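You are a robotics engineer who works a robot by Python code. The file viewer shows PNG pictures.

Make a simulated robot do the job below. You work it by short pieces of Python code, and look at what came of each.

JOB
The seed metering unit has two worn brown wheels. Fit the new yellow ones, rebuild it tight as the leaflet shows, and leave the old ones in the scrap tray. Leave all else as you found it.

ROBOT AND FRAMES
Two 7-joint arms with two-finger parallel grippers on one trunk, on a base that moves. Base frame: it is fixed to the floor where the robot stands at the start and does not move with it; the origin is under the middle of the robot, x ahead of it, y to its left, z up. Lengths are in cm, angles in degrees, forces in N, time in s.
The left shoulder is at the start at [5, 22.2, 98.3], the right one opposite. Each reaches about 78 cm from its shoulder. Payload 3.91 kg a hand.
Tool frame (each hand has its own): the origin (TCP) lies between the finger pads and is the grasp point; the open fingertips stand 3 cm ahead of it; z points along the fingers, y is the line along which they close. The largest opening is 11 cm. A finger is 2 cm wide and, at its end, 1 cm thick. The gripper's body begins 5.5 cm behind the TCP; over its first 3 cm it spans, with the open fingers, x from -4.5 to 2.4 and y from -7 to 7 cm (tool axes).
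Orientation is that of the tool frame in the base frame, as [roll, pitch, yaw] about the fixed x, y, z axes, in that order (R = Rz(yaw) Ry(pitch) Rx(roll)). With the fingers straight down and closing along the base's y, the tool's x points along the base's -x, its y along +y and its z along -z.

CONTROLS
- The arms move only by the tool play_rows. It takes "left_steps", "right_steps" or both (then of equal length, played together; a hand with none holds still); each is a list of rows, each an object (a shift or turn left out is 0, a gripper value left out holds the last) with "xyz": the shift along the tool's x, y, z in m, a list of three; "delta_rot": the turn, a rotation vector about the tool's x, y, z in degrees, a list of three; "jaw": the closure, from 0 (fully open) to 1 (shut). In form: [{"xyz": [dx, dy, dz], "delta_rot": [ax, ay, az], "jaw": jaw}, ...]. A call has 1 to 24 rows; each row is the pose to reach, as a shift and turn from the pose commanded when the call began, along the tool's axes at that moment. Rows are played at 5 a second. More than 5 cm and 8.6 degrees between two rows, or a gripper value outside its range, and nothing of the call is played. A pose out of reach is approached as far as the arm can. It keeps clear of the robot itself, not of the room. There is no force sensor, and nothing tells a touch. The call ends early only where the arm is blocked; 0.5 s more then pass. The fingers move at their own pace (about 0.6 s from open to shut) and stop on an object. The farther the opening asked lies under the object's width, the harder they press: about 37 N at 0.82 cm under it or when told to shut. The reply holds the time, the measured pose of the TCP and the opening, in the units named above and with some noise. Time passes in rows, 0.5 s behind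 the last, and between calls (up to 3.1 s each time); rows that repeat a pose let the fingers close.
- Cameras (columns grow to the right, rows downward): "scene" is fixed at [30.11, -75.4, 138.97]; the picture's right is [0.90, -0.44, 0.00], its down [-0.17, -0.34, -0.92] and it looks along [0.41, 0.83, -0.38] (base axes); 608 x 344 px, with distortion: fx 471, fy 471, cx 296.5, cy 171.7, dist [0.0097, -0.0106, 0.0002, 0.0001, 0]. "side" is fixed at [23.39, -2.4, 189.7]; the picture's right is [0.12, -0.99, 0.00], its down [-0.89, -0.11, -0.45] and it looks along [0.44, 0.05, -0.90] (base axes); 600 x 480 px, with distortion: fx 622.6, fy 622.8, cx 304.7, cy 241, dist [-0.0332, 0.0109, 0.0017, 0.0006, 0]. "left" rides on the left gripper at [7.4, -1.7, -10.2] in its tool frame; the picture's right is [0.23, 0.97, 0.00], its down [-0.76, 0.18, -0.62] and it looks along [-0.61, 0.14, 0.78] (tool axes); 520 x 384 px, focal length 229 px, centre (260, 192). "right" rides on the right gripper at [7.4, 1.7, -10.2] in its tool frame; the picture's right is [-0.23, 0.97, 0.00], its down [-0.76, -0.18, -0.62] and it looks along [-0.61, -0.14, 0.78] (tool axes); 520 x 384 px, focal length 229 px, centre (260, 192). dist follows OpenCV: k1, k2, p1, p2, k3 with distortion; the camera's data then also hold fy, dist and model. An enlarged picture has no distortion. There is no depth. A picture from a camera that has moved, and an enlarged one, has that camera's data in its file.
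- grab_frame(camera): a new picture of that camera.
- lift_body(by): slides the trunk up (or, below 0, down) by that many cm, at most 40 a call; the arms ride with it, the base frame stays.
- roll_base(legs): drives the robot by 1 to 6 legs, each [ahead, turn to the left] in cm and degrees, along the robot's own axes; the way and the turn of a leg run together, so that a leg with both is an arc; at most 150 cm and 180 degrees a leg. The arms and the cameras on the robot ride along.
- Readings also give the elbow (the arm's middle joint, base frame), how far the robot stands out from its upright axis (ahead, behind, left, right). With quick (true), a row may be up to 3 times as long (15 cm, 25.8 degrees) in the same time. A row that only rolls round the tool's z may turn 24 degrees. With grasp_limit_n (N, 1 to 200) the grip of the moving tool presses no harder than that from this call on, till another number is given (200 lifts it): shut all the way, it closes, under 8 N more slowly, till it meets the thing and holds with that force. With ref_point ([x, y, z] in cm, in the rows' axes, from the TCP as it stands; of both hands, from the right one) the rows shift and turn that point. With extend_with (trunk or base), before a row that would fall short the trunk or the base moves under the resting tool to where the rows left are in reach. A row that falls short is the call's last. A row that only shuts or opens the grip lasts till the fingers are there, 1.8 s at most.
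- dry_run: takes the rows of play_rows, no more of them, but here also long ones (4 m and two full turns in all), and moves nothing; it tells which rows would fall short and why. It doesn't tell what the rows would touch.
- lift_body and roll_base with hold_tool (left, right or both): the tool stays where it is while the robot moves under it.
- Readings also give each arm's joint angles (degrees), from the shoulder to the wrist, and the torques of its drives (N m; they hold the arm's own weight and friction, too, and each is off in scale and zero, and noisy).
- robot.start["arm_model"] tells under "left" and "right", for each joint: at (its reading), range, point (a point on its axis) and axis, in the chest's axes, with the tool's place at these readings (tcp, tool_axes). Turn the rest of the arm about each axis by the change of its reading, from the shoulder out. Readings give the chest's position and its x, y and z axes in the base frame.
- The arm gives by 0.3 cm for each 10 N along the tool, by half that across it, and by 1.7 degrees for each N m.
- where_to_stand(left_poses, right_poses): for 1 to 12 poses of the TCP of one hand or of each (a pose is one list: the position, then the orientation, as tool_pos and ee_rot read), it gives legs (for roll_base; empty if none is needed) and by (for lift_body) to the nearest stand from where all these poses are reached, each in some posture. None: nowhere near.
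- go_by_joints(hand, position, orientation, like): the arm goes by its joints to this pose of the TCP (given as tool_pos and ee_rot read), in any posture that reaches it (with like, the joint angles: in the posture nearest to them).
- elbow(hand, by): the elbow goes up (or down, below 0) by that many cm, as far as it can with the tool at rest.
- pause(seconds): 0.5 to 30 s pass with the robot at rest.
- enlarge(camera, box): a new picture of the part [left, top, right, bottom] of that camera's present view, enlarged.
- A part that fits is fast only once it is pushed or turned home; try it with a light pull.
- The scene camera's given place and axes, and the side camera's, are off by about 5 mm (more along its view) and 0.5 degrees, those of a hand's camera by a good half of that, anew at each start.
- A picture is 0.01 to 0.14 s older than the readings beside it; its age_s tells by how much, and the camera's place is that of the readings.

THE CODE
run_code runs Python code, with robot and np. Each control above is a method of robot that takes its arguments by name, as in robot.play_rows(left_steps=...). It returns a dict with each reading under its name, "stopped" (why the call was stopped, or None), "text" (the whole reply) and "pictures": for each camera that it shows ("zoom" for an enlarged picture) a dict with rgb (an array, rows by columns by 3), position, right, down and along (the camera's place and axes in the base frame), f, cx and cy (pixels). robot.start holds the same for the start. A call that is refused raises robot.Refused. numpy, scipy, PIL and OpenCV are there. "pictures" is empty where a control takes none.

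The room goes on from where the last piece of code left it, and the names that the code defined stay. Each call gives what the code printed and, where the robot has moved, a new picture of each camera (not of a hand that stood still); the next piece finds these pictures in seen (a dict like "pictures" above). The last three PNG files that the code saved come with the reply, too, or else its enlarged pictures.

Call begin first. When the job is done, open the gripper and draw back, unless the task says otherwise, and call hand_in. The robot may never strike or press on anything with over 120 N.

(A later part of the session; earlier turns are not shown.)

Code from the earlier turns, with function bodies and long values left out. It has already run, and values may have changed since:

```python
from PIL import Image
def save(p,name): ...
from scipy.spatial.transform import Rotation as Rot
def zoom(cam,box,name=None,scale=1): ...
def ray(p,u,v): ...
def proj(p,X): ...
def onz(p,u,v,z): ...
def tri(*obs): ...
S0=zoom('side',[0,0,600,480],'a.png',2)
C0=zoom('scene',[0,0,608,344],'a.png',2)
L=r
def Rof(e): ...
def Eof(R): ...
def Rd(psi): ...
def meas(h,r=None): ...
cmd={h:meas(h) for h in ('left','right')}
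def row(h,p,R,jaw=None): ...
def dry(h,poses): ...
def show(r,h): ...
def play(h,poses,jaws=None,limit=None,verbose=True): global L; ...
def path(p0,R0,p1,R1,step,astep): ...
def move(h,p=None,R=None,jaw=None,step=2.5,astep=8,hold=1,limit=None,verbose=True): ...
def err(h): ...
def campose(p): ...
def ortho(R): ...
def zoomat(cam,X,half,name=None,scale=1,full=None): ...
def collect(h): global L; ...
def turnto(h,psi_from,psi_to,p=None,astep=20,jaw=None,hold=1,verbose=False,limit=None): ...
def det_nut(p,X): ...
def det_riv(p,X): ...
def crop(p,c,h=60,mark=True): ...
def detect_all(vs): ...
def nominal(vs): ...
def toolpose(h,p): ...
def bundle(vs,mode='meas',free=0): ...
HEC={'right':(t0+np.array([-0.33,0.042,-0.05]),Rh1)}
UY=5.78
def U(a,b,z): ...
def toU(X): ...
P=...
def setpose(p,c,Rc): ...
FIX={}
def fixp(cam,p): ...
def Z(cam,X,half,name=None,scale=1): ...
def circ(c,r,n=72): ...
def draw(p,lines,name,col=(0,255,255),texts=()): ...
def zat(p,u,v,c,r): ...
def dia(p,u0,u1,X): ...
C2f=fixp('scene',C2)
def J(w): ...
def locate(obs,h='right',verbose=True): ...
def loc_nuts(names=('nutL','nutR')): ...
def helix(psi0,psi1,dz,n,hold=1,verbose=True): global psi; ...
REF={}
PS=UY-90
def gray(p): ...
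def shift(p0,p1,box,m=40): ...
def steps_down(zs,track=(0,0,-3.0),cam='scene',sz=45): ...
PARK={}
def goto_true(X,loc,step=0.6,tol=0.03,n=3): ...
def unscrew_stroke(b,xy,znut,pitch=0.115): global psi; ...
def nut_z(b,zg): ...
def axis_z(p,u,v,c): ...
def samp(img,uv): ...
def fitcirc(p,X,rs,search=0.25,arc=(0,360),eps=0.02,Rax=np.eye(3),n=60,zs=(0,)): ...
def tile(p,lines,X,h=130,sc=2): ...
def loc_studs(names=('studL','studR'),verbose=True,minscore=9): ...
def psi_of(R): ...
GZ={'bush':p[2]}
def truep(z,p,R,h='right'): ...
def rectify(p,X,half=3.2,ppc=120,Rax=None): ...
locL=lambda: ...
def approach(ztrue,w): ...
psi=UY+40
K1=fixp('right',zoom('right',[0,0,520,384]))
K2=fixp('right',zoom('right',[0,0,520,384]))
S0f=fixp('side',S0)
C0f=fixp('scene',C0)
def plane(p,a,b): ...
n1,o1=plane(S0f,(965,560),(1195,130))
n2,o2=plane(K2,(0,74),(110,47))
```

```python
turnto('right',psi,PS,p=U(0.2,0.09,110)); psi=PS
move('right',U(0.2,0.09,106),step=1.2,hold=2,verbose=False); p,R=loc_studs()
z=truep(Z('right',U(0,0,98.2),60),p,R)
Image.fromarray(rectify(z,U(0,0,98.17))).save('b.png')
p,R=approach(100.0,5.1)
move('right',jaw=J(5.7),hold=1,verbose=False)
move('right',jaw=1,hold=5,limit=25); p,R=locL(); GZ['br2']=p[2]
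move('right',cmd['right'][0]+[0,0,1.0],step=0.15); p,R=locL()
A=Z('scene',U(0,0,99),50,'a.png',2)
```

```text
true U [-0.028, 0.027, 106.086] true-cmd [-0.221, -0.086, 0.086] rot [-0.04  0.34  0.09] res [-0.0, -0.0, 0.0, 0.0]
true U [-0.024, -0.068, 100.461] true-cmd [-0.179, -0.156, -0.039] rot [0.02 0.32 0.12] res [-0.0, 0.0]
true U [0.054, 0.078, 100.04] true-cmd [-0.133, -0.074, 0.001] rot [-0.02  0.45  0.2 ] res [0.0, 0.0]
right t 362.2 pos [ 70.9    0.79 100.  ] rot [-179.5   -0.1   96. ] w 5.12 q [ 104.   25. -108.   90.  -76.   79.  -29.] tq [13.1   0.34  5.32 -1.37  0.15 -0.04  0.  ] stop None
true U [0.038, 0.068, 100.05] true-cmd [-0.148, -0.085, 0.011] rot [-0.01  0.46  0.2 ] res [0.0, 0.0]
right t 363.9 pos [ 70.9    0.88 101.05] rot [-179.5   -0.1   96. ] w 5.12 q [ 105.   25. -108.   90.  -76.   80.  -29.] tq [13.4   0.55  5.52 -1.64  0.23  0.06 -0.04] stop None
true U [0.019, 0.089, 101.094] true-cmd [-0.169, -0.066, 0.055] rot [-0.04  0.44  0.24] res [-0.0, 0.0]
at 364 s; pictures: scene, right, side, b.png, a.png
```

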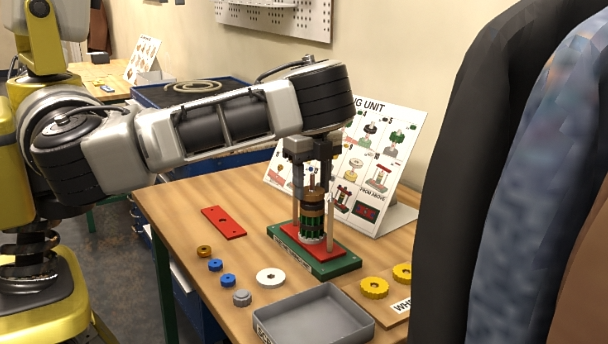

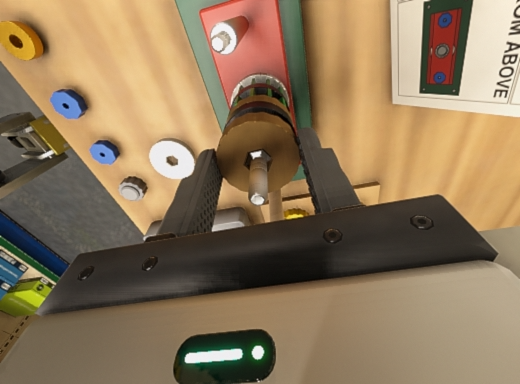

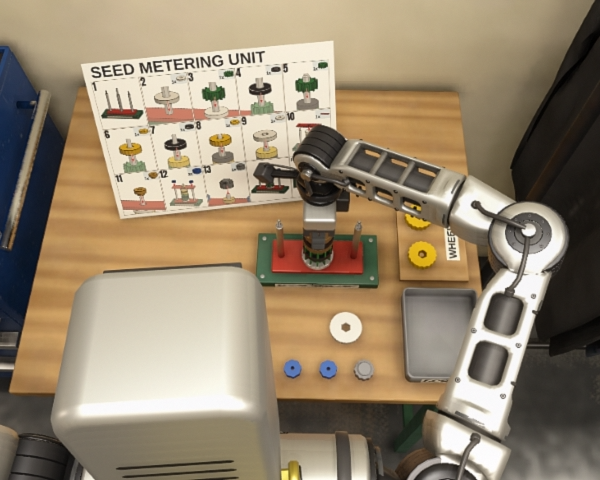

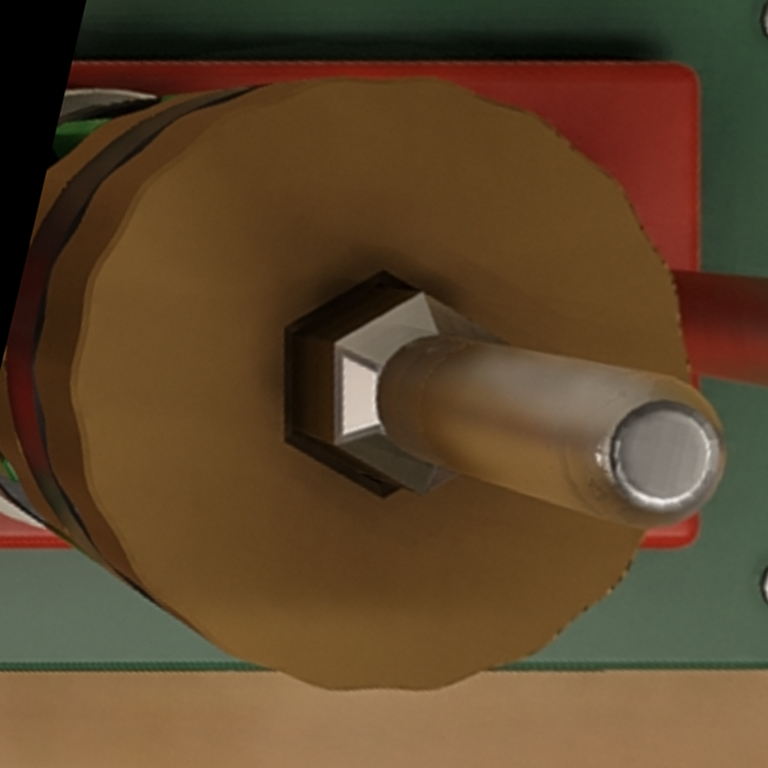

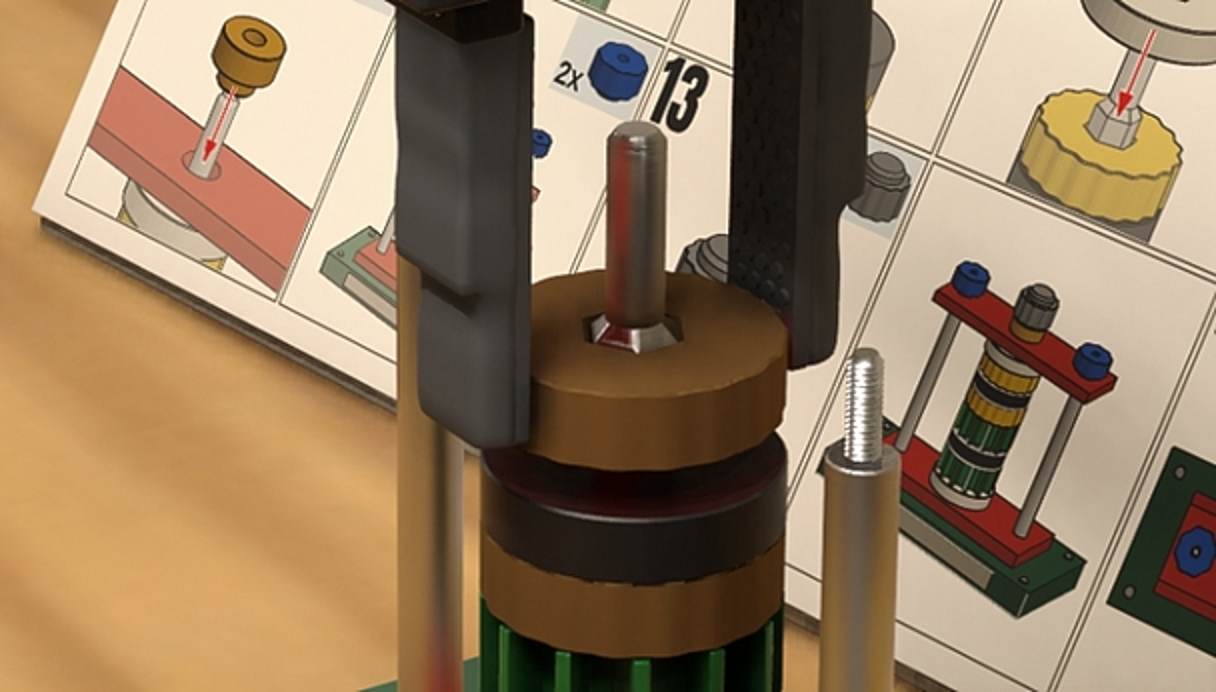

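```python
move('right',cmd['right'][0]+[0,0,5.5],step=0.35,verbose=False)
move('right',U(0.17,0.07,109),step=1.2,verbose=False)
print(tri((S0f,806,579),(C2f,597,282)),tri((S0f,947,579),(C2f,903,530)),tri((S0f,813,749),(C2f,95,477)))
tc=np.mean([onz(S0f,u,v,88.3) for u,v in [(803,576),(950,576),(967,752),(811,752)]],0); print(toU(tc),[toU(onz(S0f,u,v,88.3)).round(1).tolist() for u,v in [(803,576),(950,576),(967,752),(811,752)]])
tb=toU(tc)
print(dry('right',[(U(tb[0]-3.3,tb[1],105),Rd(UY)),(U(tb[0]-3.3,tb[1],88.5),Rd(UY))]))
turnto('right',psi,UY,p=U(tb[0]-3.3,tb[1],109)); psi=UY
move('right',U(tb[0]-3.3,tb[1],93),step=2); print(L['right_elbow'])
```

```text
(array([ 65.96, -15.11,  88.37]), [0.02, 0.02]) (array([ 67.27, -27.43,  88.82]), [0.03, 0.03]) (array([ 50.93, -16.46,  88.18]), [0.09, 0.09])
[-13.95 -21.41  88.3 ] [[-6.2, -15.0, 88.3], [-5.9, -28.0, 88.3], [-21.7, -27.8, 88.3], [-22.0, -14.8, 88.3]]
every row is in reach
right t 373.4 pos [ 55.64 -22.39  92.98] rot [-179.9   -0.3 -174.1] w 5.12 q [  93.   83. -108.  133. -100.   79. -129.] tq [5.69 0.32 4.65 0.9  0.25 0.09 0.02] stop None
[38.26, -44.86, 118.08]
at 373 s; pictures: scene, right, side
```

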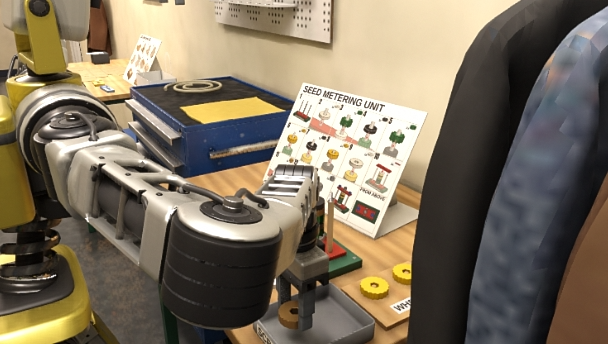

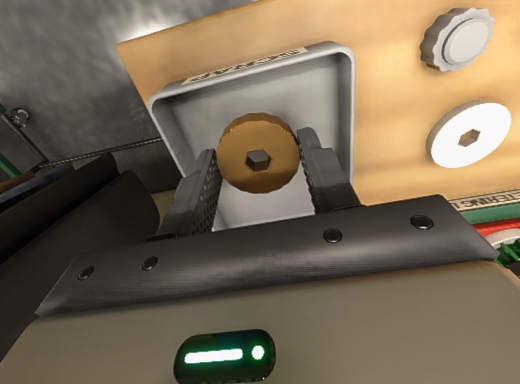

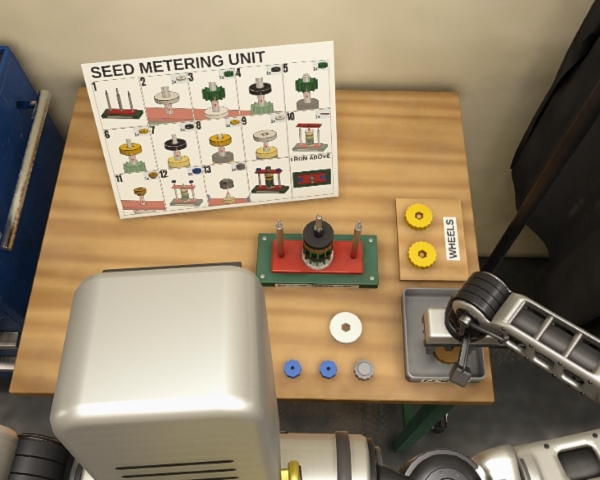

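```python
move('right',U(tb[0]-3.3,tb[1],89.1),step=0.6,hold=2)
a=steps_down([88.8,88.65,88.5,88.35],track=(0,0,-1.5),sz=60)
A=Z('scene',U(tb[0]-3.3,tb[1],88),50,'a.png',1.5)
```

```text
right t 375.3 pos [ 55.72 -22.33  89.12] rot [-179.9   -0.2 -174.1] w 5.12 q [  90.   80. -114.  130. -106.   72. -128.] tq [ 5.15 -0.19  4.38  0.93  0.25 -0.01 -0.04] stop None
cmd z 88.80 cmd down 0.30 seen down 0.223 side -0.024 q 0.98 read z 88.95 [ 5.    0.23  4.17  1.12  0.07 -0.08  0.  ]
cmd z 88.65 cmd down 0.45 seen down 0.398 side -0.017 q 0.98 read z 88.78 [ 4.82  0.1   3.85  1.17  0.09 -0.1   0.01]
cmd z 88.50 cmd down 0.60 seen down 0.417 side 0.038 q 0.97 read z 88.76 [ 3.89 -0.1   2.93  1.12  0.5  -0.11 -0.03]
cmd z 88.35 cmd down 0.75 seen down 0.418 side 0.043 q 1.00 read z 88.76 [ 3.23 -0.54  2.43  1.11  0.57 -0.29 -0.04]
Traceback (most recent call last):
  File "code52", line 3, in <module>
    A=Z('scene',U(tb[0]-3.3,tb[1],88),50,'a.png',1.5)
  File "code17", line 25, in Z
    p=zoomat(cam,X,half,name,scale,full=full)
  File "code11", line 10, in zoomat
    return zoom(cam,[int(round(u-hw)),int(round(v-hh)),int(round(u+hw)),int(round(v+hh))],name,scale)
  File "code4", line 6, in zoom
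    r=robot.enlarge(camera=cam,box=box); p=dict(r['pictures']['zoom'])
Refused: 346 is not a number from 0 to 344
at 378 s; pictures: scene, right, side, 855_zoom.png, 856_zoom.png, 857_zoom.png
```

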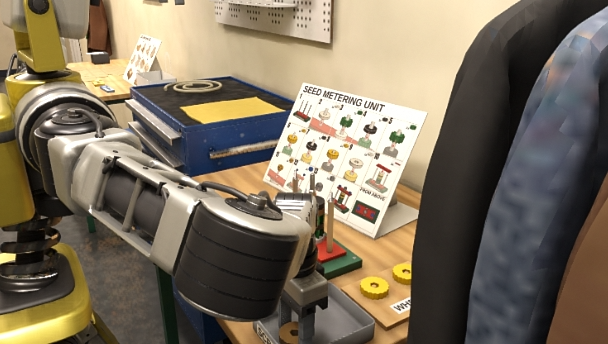

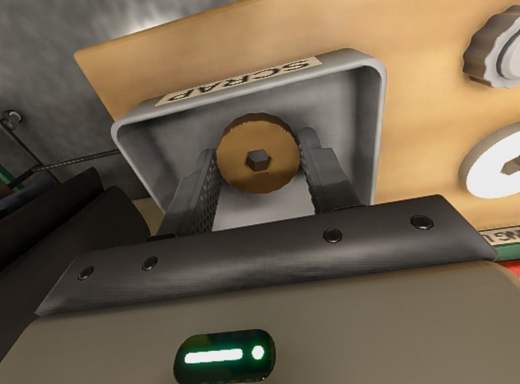

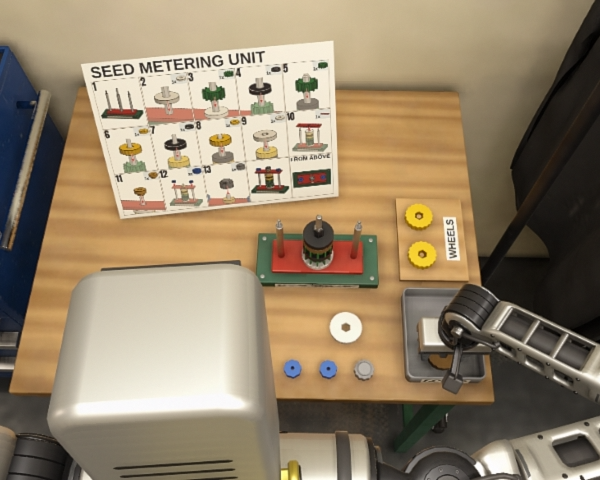

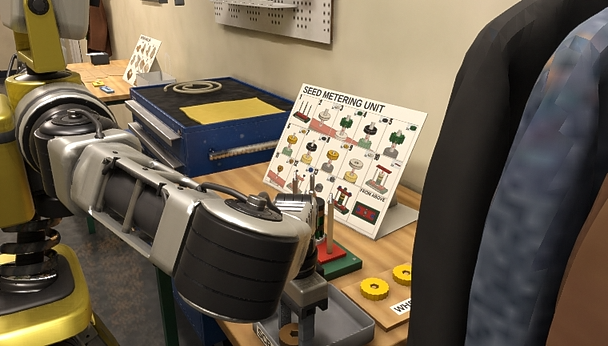

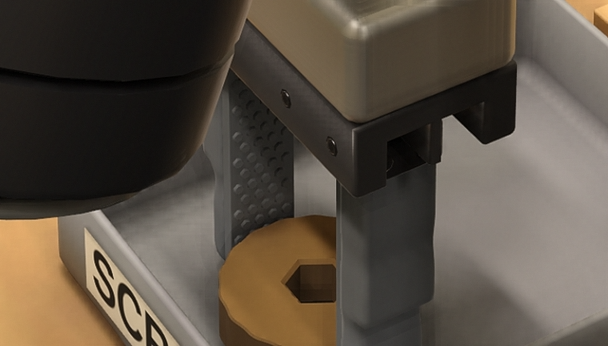

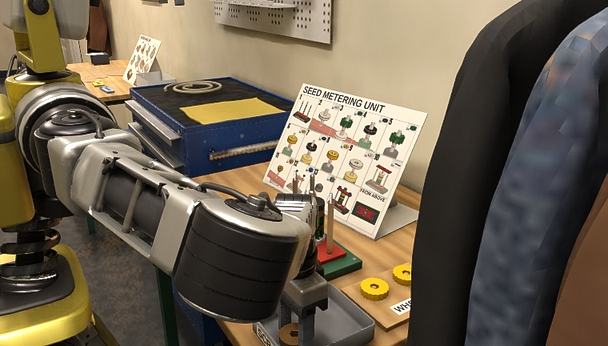

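```python
def Z(cam,X,half,name=None,scale=1):
    full=robot.grab_frame(camera=cam)['pictures'][cam] if cam in ('left','right') else FULL[cam]
    p=zoomat(cam,X,half,name,scale,full=full)
    return fixp(cam,p) if (cam in FIX or cam in HEC) else p
FULL={c:robot.grab_frame(camera=c)['pictures'][c] for c in ('side','scene')}
move('right',U(tb[0]-3.3,tb[1],88.6),verbose=False)
move('right',jaw=J(6.3),hold=3,verbose=False)
move('right',U(tb[0]-3.3,tb[1],94),step=1.2,verbose=False)
move('right',U(tb[0]-3.3,tb[1],109),step=3,verbose=False)
turnto('right',psi,PS,p=U(0.2,0.09,109),jaw=J(7.0)); psi=PS
move('right',U(0.2,0.09,106),step=1.2,hold=2,verbose=False); p,R=loc_studs()
def approach(ztrue,w=None,fixrot=True):
    move('right',U(0.17,0.07,ztrue+0.6),step=0.7,hold=2,verbose=False)
    p,R=locL()
    d=U(0,0,ztrue)-p
    Rn=Rd(psi)@R.T@cmd['right'][1] if fixrot else None
    move('right',cmd['right'][0]+d,Rn,step=0.2,hold=2,verbose=False)
    p,R=locL(); print('tilt',Rot.from_matrix(R@Rd(psi).T).as_rotvec(degrees=True))
    return p,R
p,R=approach(98.8)
move('right',jaw=J(5.7),hold=1,verbose=False)
move('right',jaw=1,hold=5,limit=25); p,R=locL(); GZ['black']=p[2]
move('right',cmd['right'][0]+[0,0,1.0],step=0.15); p,R=locL()
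A=Z('scene',U(0,0,98),50,'a.png',2)
```

```text
true U [0.012, 0.084, 106.109] true-cmd [-0.186, -0.025, 0.109] rot [-0.27  0.15  0.04] res [0.0, -0.001, -0.0, 0.002]
true U [0.003, 0.068, 99.463] true-cmd [-0.166, -0.018, 0.063] rot [-0.19  0.2   0.06] res [-0.0, 0.0]
true U [-0.025, -0.044, 98.844] true-cmd [-0.186, -0.064, 0.107] rot [0.05 0.06 0.15] res [-0.0, 0.0]
tilt [ 0.25 -0.14  0.09]
right t 392.5 pos [70.95  0.76 98.79] rot [179.7  -0.2  95.8] w 5.08 q [ 100.   26. -106.   90.  -81.   78.  -28.] tq [13.04  0.13  5.41 -0.97  0.17 -0.04  0.  ] stop None
true U [-0.018, -0.042, 98.844] true-cmd [-0.18, -0.062, 0.107] rot [0.06 0.   0.14] res [-0.0, 0.0]
right t 394.3 pos [70.87  0.83 99.73] rot [179.7  -0.2  95.8] w 5.08 q [ 101.   26. -105.   90.  -80.   80.  -28.] tq [13.54  0.61  5.63 -0.96  0.17  0.01  0.  ] stop None
true U [0.017, -0.054, 99.798] true-cmd [-0.144, -0.07, 0.062] rot [0.06 0.04 0.13] res [0.0, 0.0]
at 394 s; pictures: scene, right, side, a.png
```

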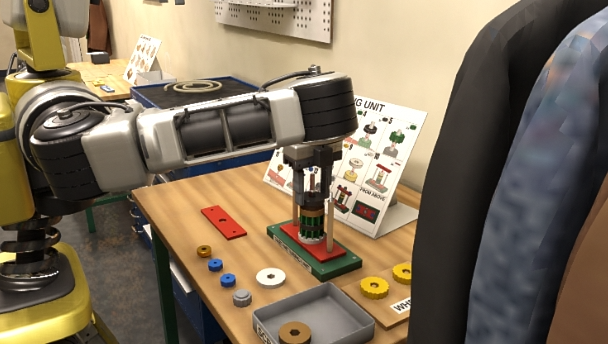

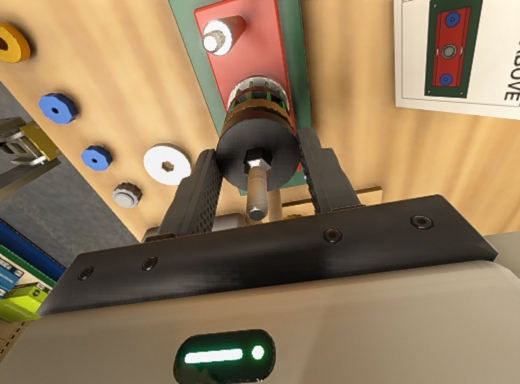

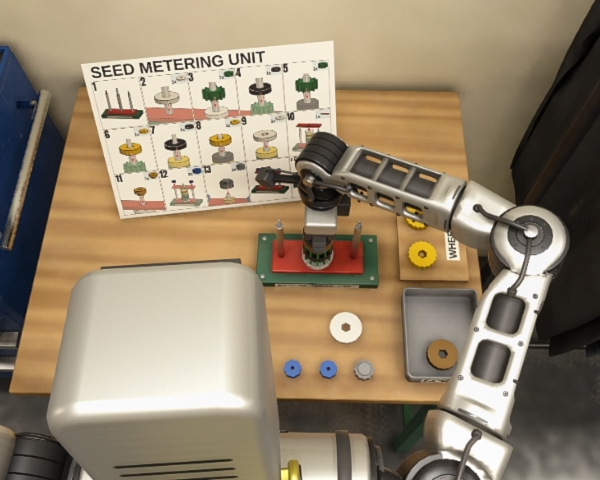

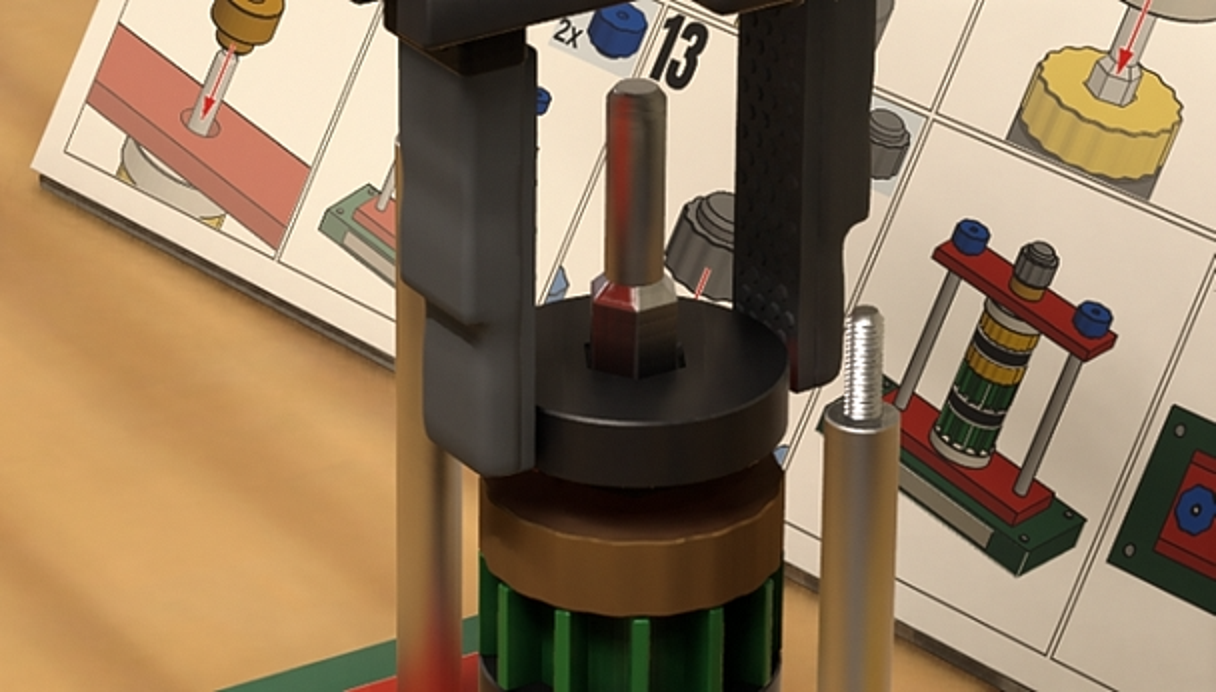

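```python
move('right',cmd['right'][0]+[0,0,3],step=0.3,verbose=False)
move('right',cmd['right'][0]+[0,0,4],step=0.5,verbose=False)
REF['black']=zoom('right',[190,100,330,210])
move('right',U(0.17,0.07,109),step=1.2,verbose=False)
move('right',U(-12.5,5,109),Rd(PS),step=2.5,verbose=False)
move('right',U(-12.5,5,91),step=2.0,verbose=False); print(L['right_elbow'],L['chest position'])
move('right',U(-12.5,5,88.7),step=0.5,hold=2)
a=steps_down([88.4,88.25,88.15,88.05],track=(0,0,0.5),sz=70)
A=Z('scene',U(-12.5,5,86),50,'a.png',1.5)
```

```text
[59.1, -22.13, 120.69] [22.89, 5.5, 118.72]
right t 405.0 pos [57.79  4.41 88.85] rot [-179.4    0.    95.9] w 5.08 q [  94.   20. -115.  111.  -95.   66.    1.] tq [10.22  0.81  4.11 -0.5  -0.19 -0.12 -0.02] stop None
cmd z 88.40 cmd down 0.30 seen down 0.023 side -0.008 q 0.99 read z 88.82 [ 8.25 -0.68  3.04 -0.12 -0.09 -0.43  0.07]
cmd z 88.25 cmd down 0.45 seen down 0.035 side -0.009 q 1.00 read z 88.80 [ 7.71 -0.66  2.35  0.11 -0.17 -0.56  0.06]
cmd z 88.15 cmd down 0.55 seen down 0.035 side -0.005 q 1.00 read z 88.79 [ 6.81 -0.84  1.81 -0.34 -0.22 -0.69  0.04]
cmd z 88.05 cmd down 0.65 seen down 0.037 side 0.013 q 0.99 read z 88.61 [ 7.32 -1.25  2.06  0.37  0.05 -0.78  0.06]
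at 407 s; pictures: scene, right, side, a.png
```

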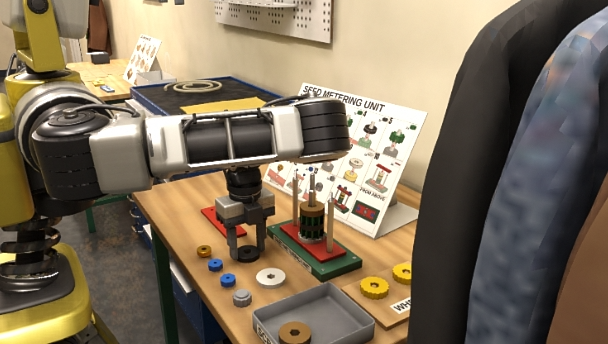

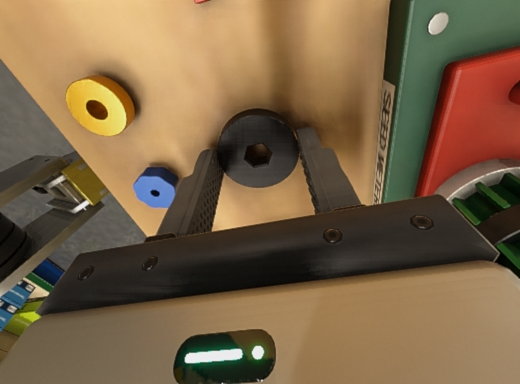

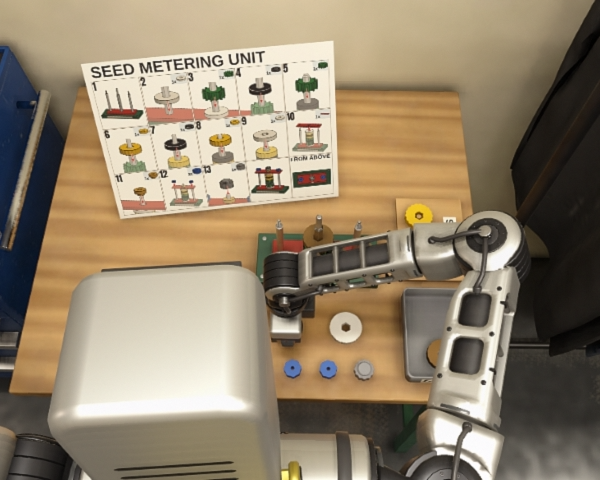

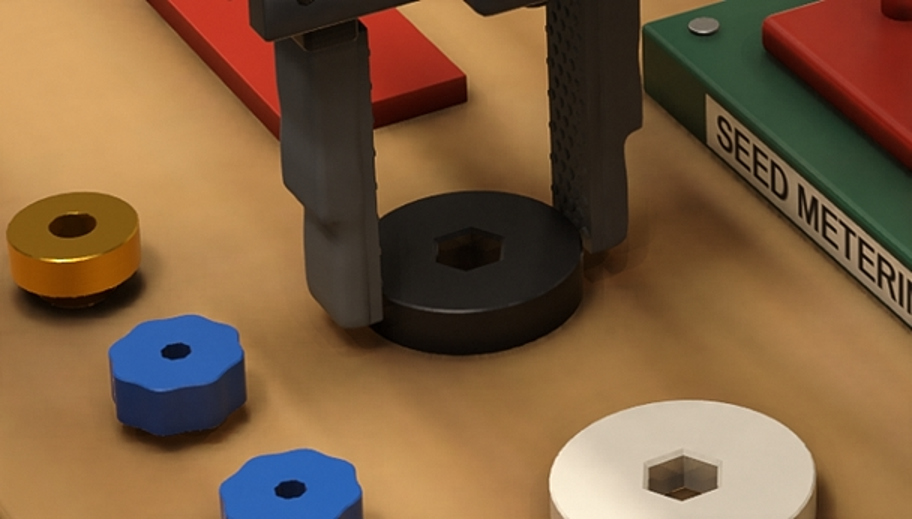

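```python
move('right',U(-12.5,5,88.65),step=0.2,hold=2)
B=zoom('right',[190,100,330,210])
Image.fromarray(np.hstack([REF['black']['rgb'],B['rgb']])).resize((1560,576),Image.BICUBIC).point(lambda v:min(255,int(255*(v/255)**0.6))).save('b.png')
A=Z('scene',U(-12.5,5,86),50,None,2)
Image.fromarray(A['rgb']).point(lambda v:min(255,int(255*(v/255)**0.7))).save('a.png')
```

```text
right t 408.5 pos [57.89  4.29 88.83] rot [-179.8    0.    95.8] w 5.12 q [  93.   20. -115.  112.  -96.   66.    2.] tq [11.4   0.59  4.9   0.3   0.13 -0.02  0.  ] stop None
at 409 s; pictures: scene, side, b.png, a.png
```

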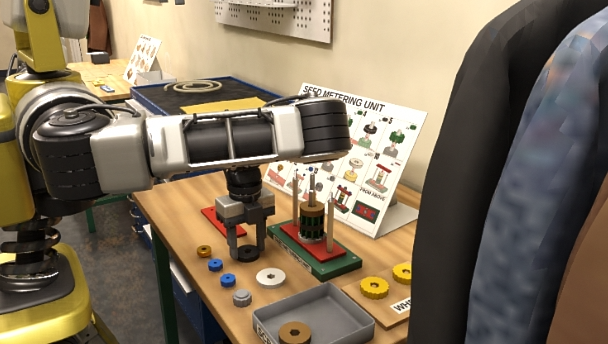

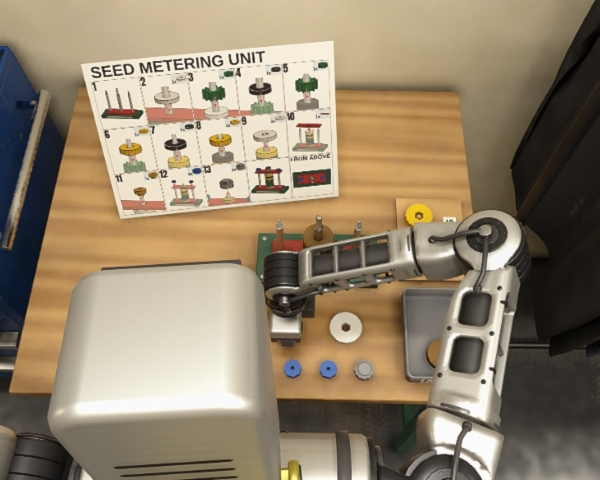

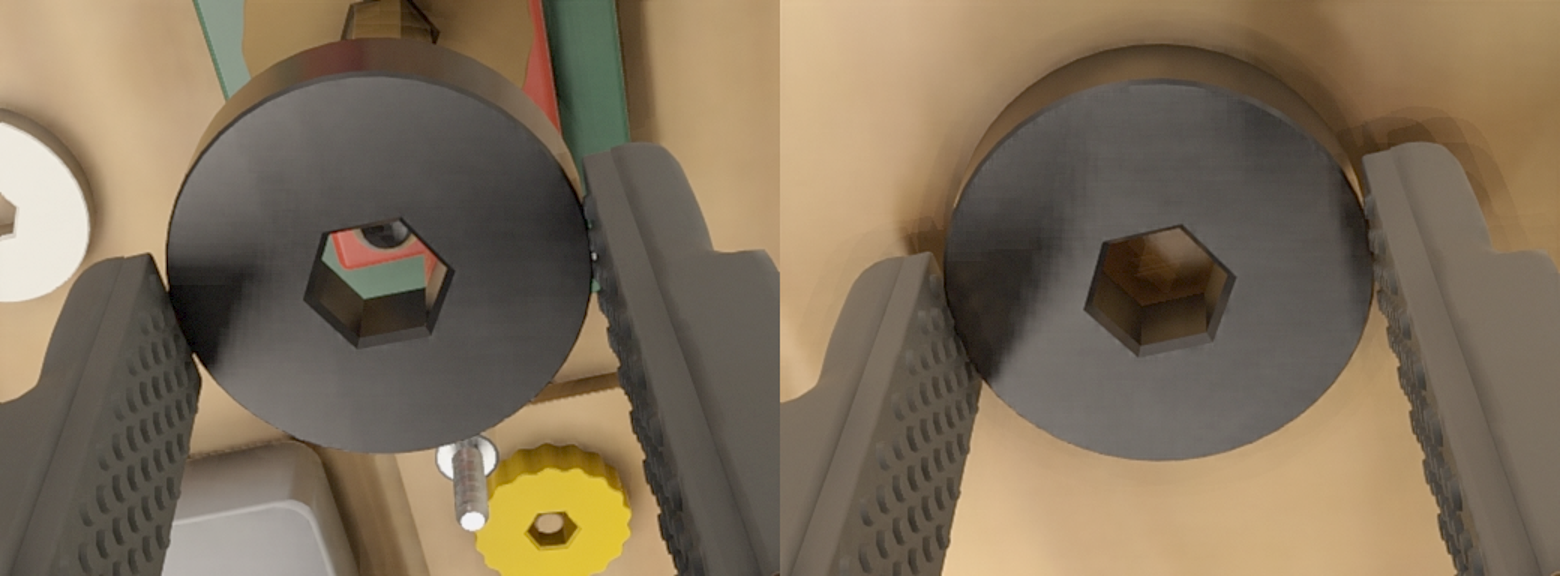

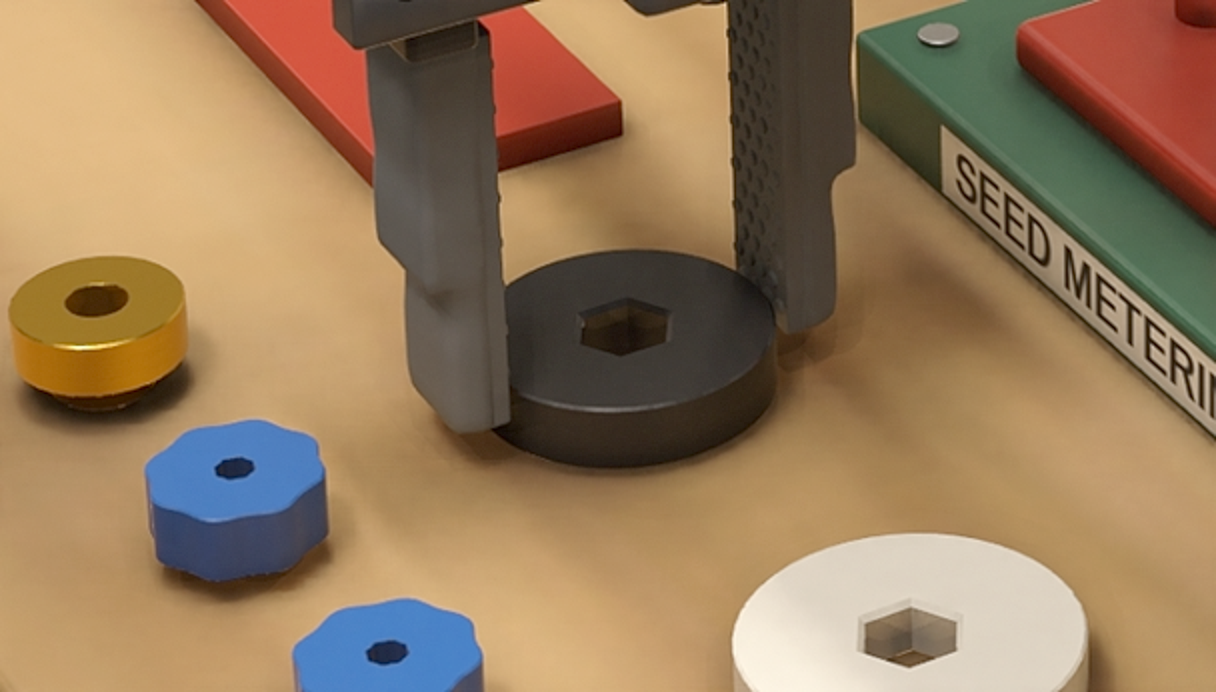

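```python
PARK['black']=(U(-12.5,5,88.2),psi,meas('right')[0])
move('right',jaw=J(6.6),hold=3,verbose=False)
move('right',U(-12.5,5,93),step=1.2,verbose=False)
move('right',U(-12.5,5,109),step=3,verbose=False)
move('right',U(0.2,0.07,109),step=3,jaw=J(7),verbose=False)
move('right',U(0.2,0.07,106),step=1.2,hold=2,verbose=False); p,R=loc_studs()
z=truep(Z('right',U(0,0,96),60),p,R)
Image.fromarray(rectify(z,U(0,0,95.57))).save('b.png')
A=Z('scene',U(0,0,95),80,None,2.2)
draw(A,[circ(P[k],0.35) for k in ('rivFL','rivFR','rivBR')]+[circ(P[k],0.205) for k in ('studL','studR')]+[circ(P['shaft'],0.3),circ(U(0,0,95.57),2.56),circ(U(0,0,94.17),2.56)],'a.png')
```

```text
true U [-0.063, 0.018, 106.076] true-cmd [-0.257, -0.078, 0.076] rot [-0.01  0.19 -0.05] res [-0.001, 0.001, 0.001, -0.001]
at 415 s; pictures: scene, right, side, b.png, a.png
```

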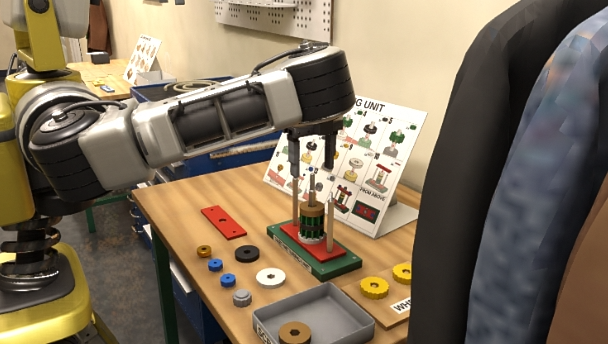

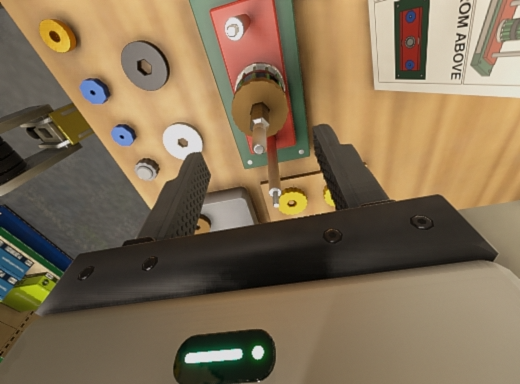

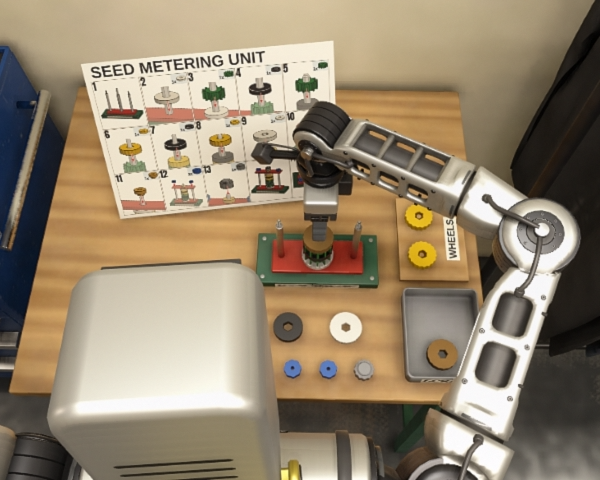

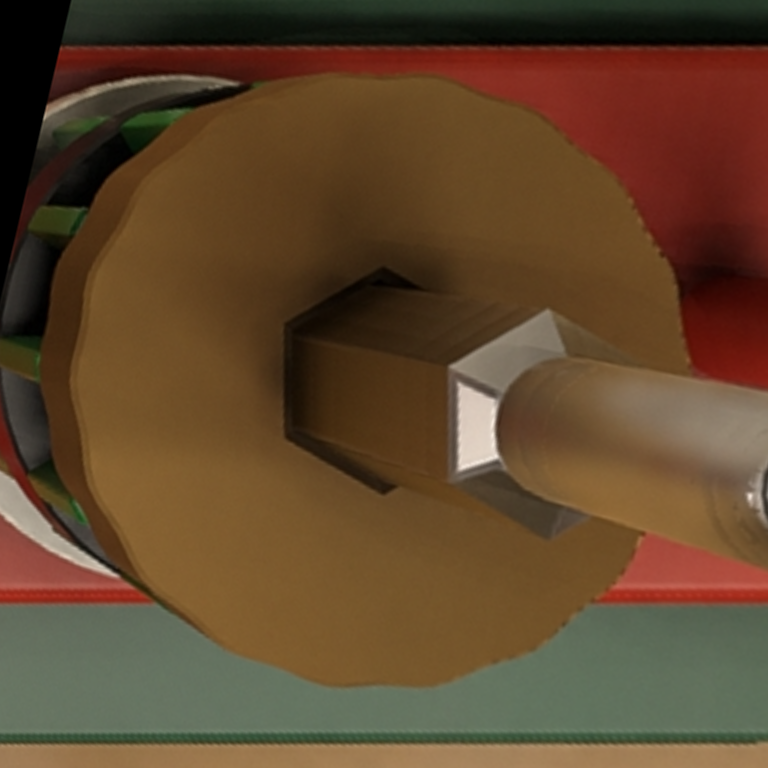

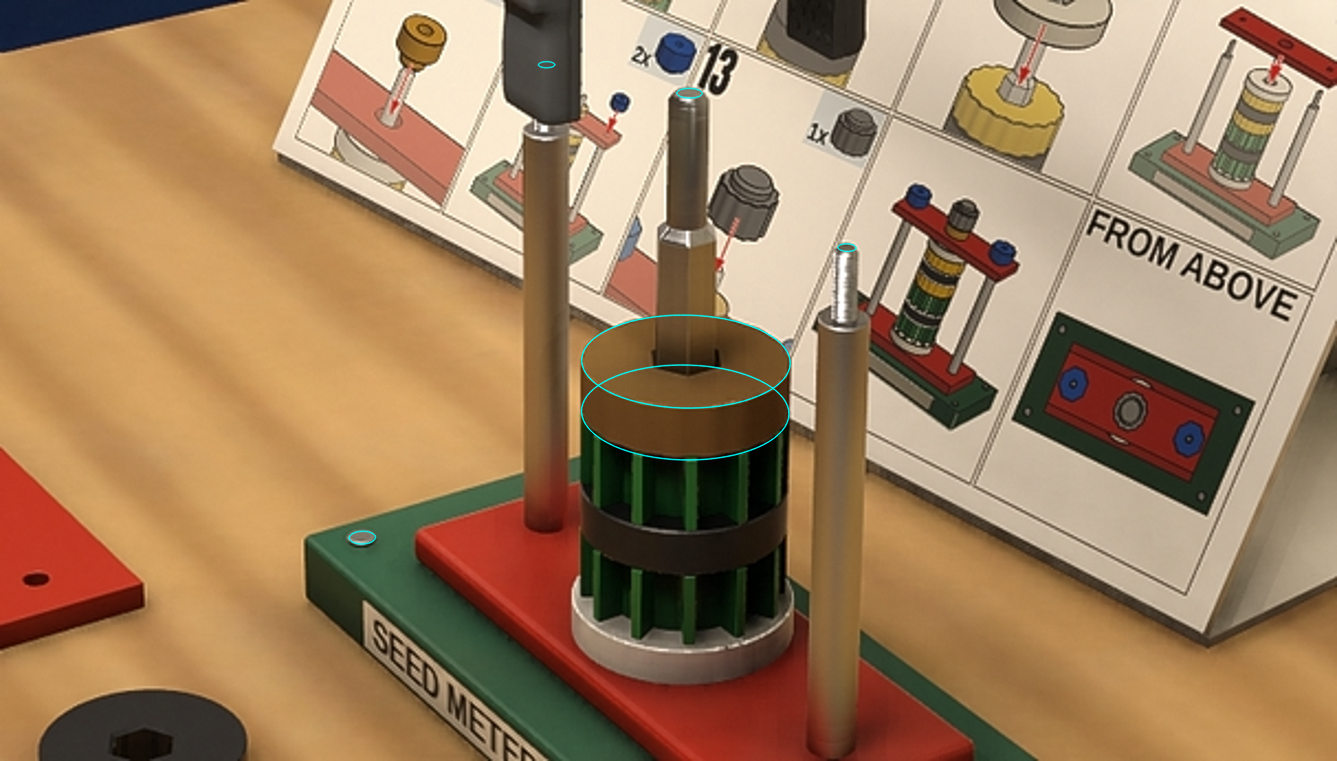

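```python
p,R=approach(97.75)
move('right',jaw=J(5.7),hold=1,verbose=False)
move('right',jaw=1,hold=5,limit=200); p,R=locL(); GZ['br1']=p[2]
H0=zoom('right',[190,100,330,210])
A=Z('scene',U(0,0,99),65,'a.png',2)
for k in range(3):
    move('right',cmd['right'][0]+[0,0,0.6],step=0.15); p,R=locL()
    H=zoom('right',[190,100,330,210]); print('slip',shift(H0,H,[150,50,360,110]))
A=Z('scene',U(0,0,99),65,'b.png',2)
```

```text
true U [-0.012, -0.019, 98.365] true-cmd [-0.172, -0.107, 0.015] rot [-0.02  0.2  -0.07] res [-0.0, 0.0]
true U [-0.042, 0.114, 97.741] true-cmd [-0.225, 0.003, 0.006] rot [-0.08  0.45 -0.04] res [-0.0, 0.0]
tilt [-0.06  0.25  0.03]
right t 421.9 pos [70.99  0.84 97.7 ] rot [-179.8    0.    95.7] w 5.08 q [  99.   26. -106.   90.  -82.   78.  -28.] tq [13.22  0.21  5.42 -0.89  0.15 -0.02  0.  ] stop None
true U [-0.016, 0.091, 97.761] true-cmd [-0.196, -0.018, 0.026] rot [-0.07  0.44 -0.1 ] res [-0.0, 0.0]
right t 423.0 pos [71.04  0.8  98.31] rot [-179.8    0.    95.8] w 5.08 q [  99.   26. -105.   90.  -81.   79.  -28.] tq [13.56  0.54  5.62 -1.07  0.2   0.05 -0.03] stop None
true U [-0.002, 0.103, 98.311] true-cmd [-0.184, -0.005, -0.024] rot [-0.01  0.37 -0.07] res [-0.0, 0.0]
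slip (array([-0.26, -0.01]), np.float32(0.8887903))
right t 424.2 pos [70.81  0.82 99.02] rot [-179.8    0.    95.8] w 5.08 q [ 100.   26. -105.   90.  -81.   80.  -28.] tq [13.68  0.65  5.62 -0.99  0.19  0.03 -0.01] stop None
true U [-0.0, 0.068, 98.996] true-cmd [-0.179, -0.039, 0.061] rot [-0.09  0.41 -0.05] res [0.0, 0.0]
slip (array([0.9 , 0.15]), np.float32(0.69841063))
right t 425.4 pos [71.02  0.95 99.48] rot [-179.7    0.    95.8] w 5.08 q [ 100.   26. -105.   90.  -80.   80.  -28.] tq [13.73  0.77  5.94 -1.6  -0.04 -0.16 -0.05] stop None
true U [0.041, 0.109, 99.544] true-cmd [-0.142, 0.006, 0.009] rot [-0.06  0.52 -0.07] res [-0.0, 0.0]
slip (array([0.68, 0.29]), np.float32(0.6399553))
at 425 s; pictures: scene, right, side, a.png, b.png
```

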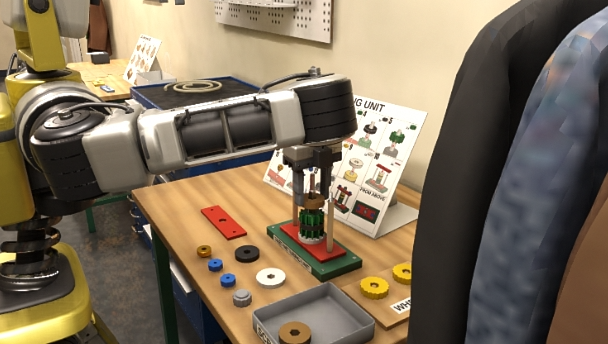

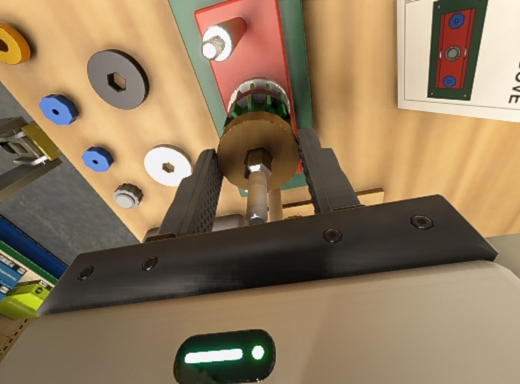

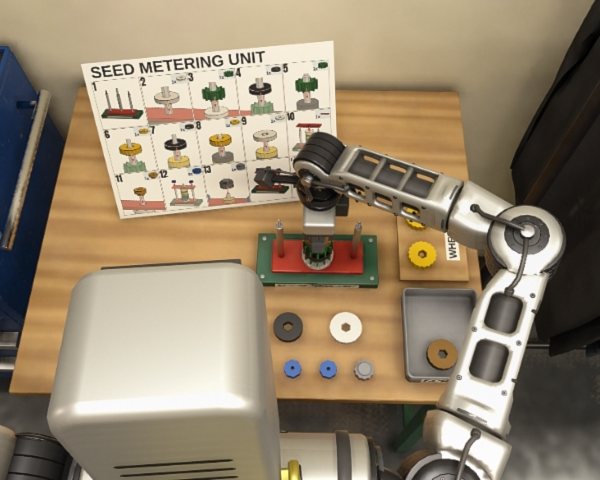

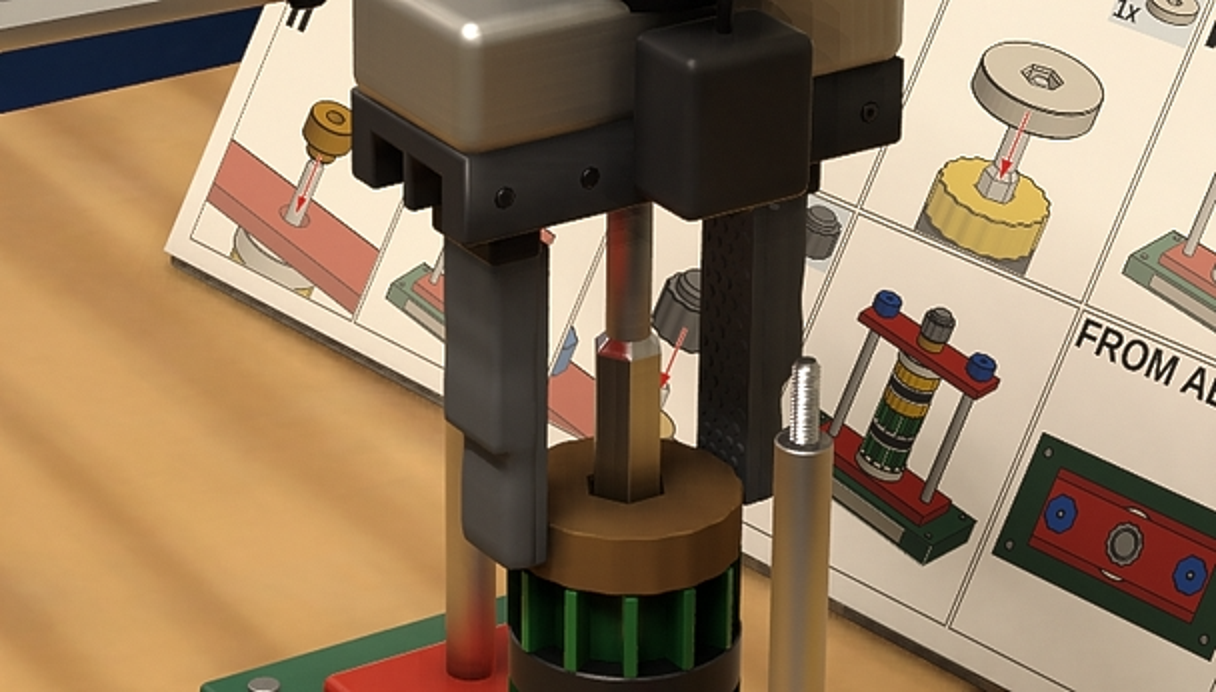

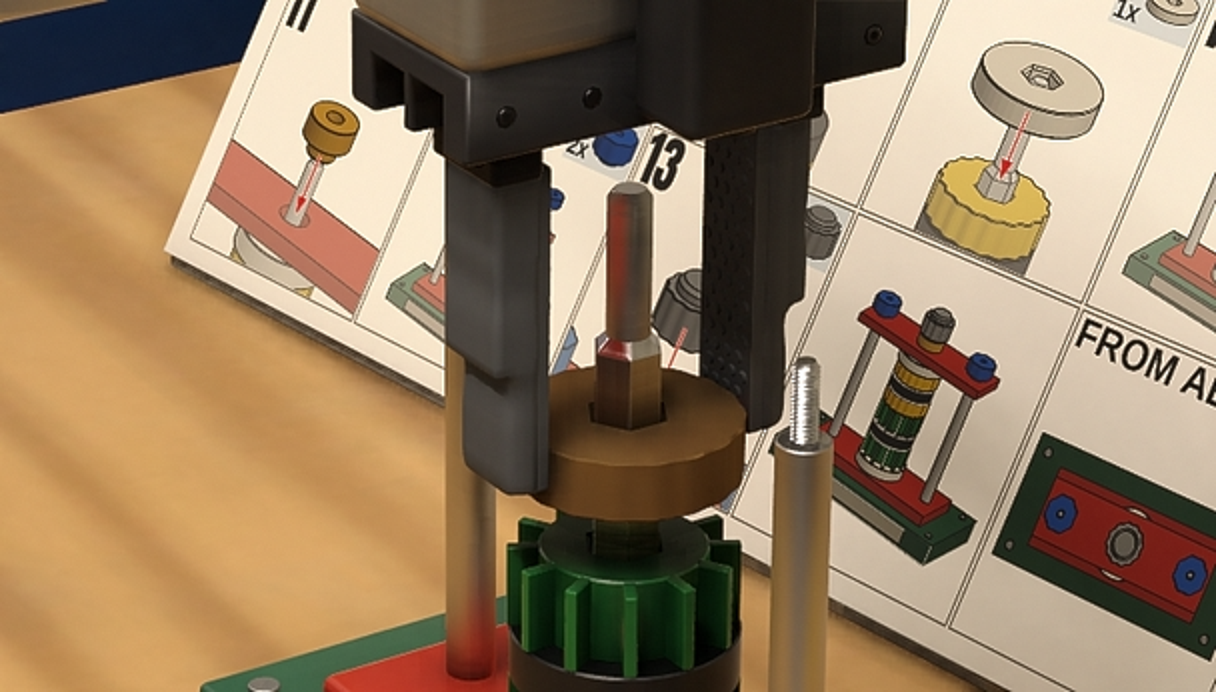

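```python
for k in range(5):
    move('right',cmd['right'][0]+[-0.01,0,0.6],step=0.15); p,R=locL()
    H=zoom('right',[190,100,330,210]); d=shift(H0,H,[130,130,215,300]); print('slip',d)
    if cmd['right'][0][2]-p[2]>0.25: print('jam'); break
A=Z('scene',U(0,0,99),65,'a.png',2)
Image.fromarray(np.hstack([H0['rgb'],H['rgb']])).save('b.png')
```

```text
right t 426.7 pos [ 71.02   0.75 100.27] rot [-179.8    0.    95.7] w 5.08 q [ 101.   26. -104.   90.  -80.   81.  -28.] tq [13.58  0.58  5.66 -1.19  0.14 -0.03 -0.02] stop None
true U [0.063, 0.098, 100.275] true-cmd [-0.109, -0.003, 0.14] rot [-0.04  0.42 -0.07] res [-0.0, -0.0]
slip (array([-0.03,  0.08]), np.float32(0.9837115))
right t 428.0 pos [ 70.89   0.75 100.61] rot [-179.8    0.    95.7] w 5.08 q [ 101.   26. -104.   90.  -80.   81.  -28.] tq [14.    0.13  5.75 -1.44  0.13  0.2  -0.04] stop None
true U [-0.017, 0.055, 100.645] true-cmd [-0.174, -0.054, -0.09] rot [-0.07  0.41 -0.12] res [-0.0, 0.0]
slip (array([0.02, 0.11]), np.float32(0.9870026))
right t 429.3 pos [ 70.94   0.87 101.39] rot [-179.8    0.    95.7] w 5.08 q [ 102.   26. -104.   90.  -79.   82.  -28.] tq [13.33  0.51  5.52 -1.21  0.15 -0.03 -0.01] stop None
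true U [0.019, 0.077, 101.363] true-cmd [-0.13, -0.028, 0.028] rot [-0.09  0.45 -0.13] res [-0.0, 0.0]
slip (array([0.06, 0.14]), np.float32(0.9836985))
right t 430.6 pos [ 70.89   0.85 101.99] rot [-179.9   -0.1   95.7] w 5.08 q [ 102.   26. -103.   90.  -79.   83.  -28.] tq [13.34  0.84  5.42 -0.97  0.17  0.26  0.01] stop None
true U [0.008, 0.079, 102.026] true-cmd [-0.131, -0.028, 0.091] rot [ 0.08  0.32 -0.11] res [-0.0, 0.0]
slip (array([0.05, 0.21]), np.float32(0.9836652))
right t 431.9 pos [ 70.97   0.79 102.41] rot [-179.8    0.    95.7] w 5.08 q [ 103.   26. -103.   90.  -78.   83.  -29.] tq [13.5   0.19  5.56 -1.32  0.2   0.03 -0.01] stop None
true U [-0.01, 0.05, 102.431] true-cmd [-0.137, -0.058, -0.104] rot [-0.04  0.48 -0.14] res [-0.0, 0.0]
slip (array([0.03, 0.24]), np.float32(0.9835753))
at 432 s; pictures: scene, right, side, a.png, b.png
```

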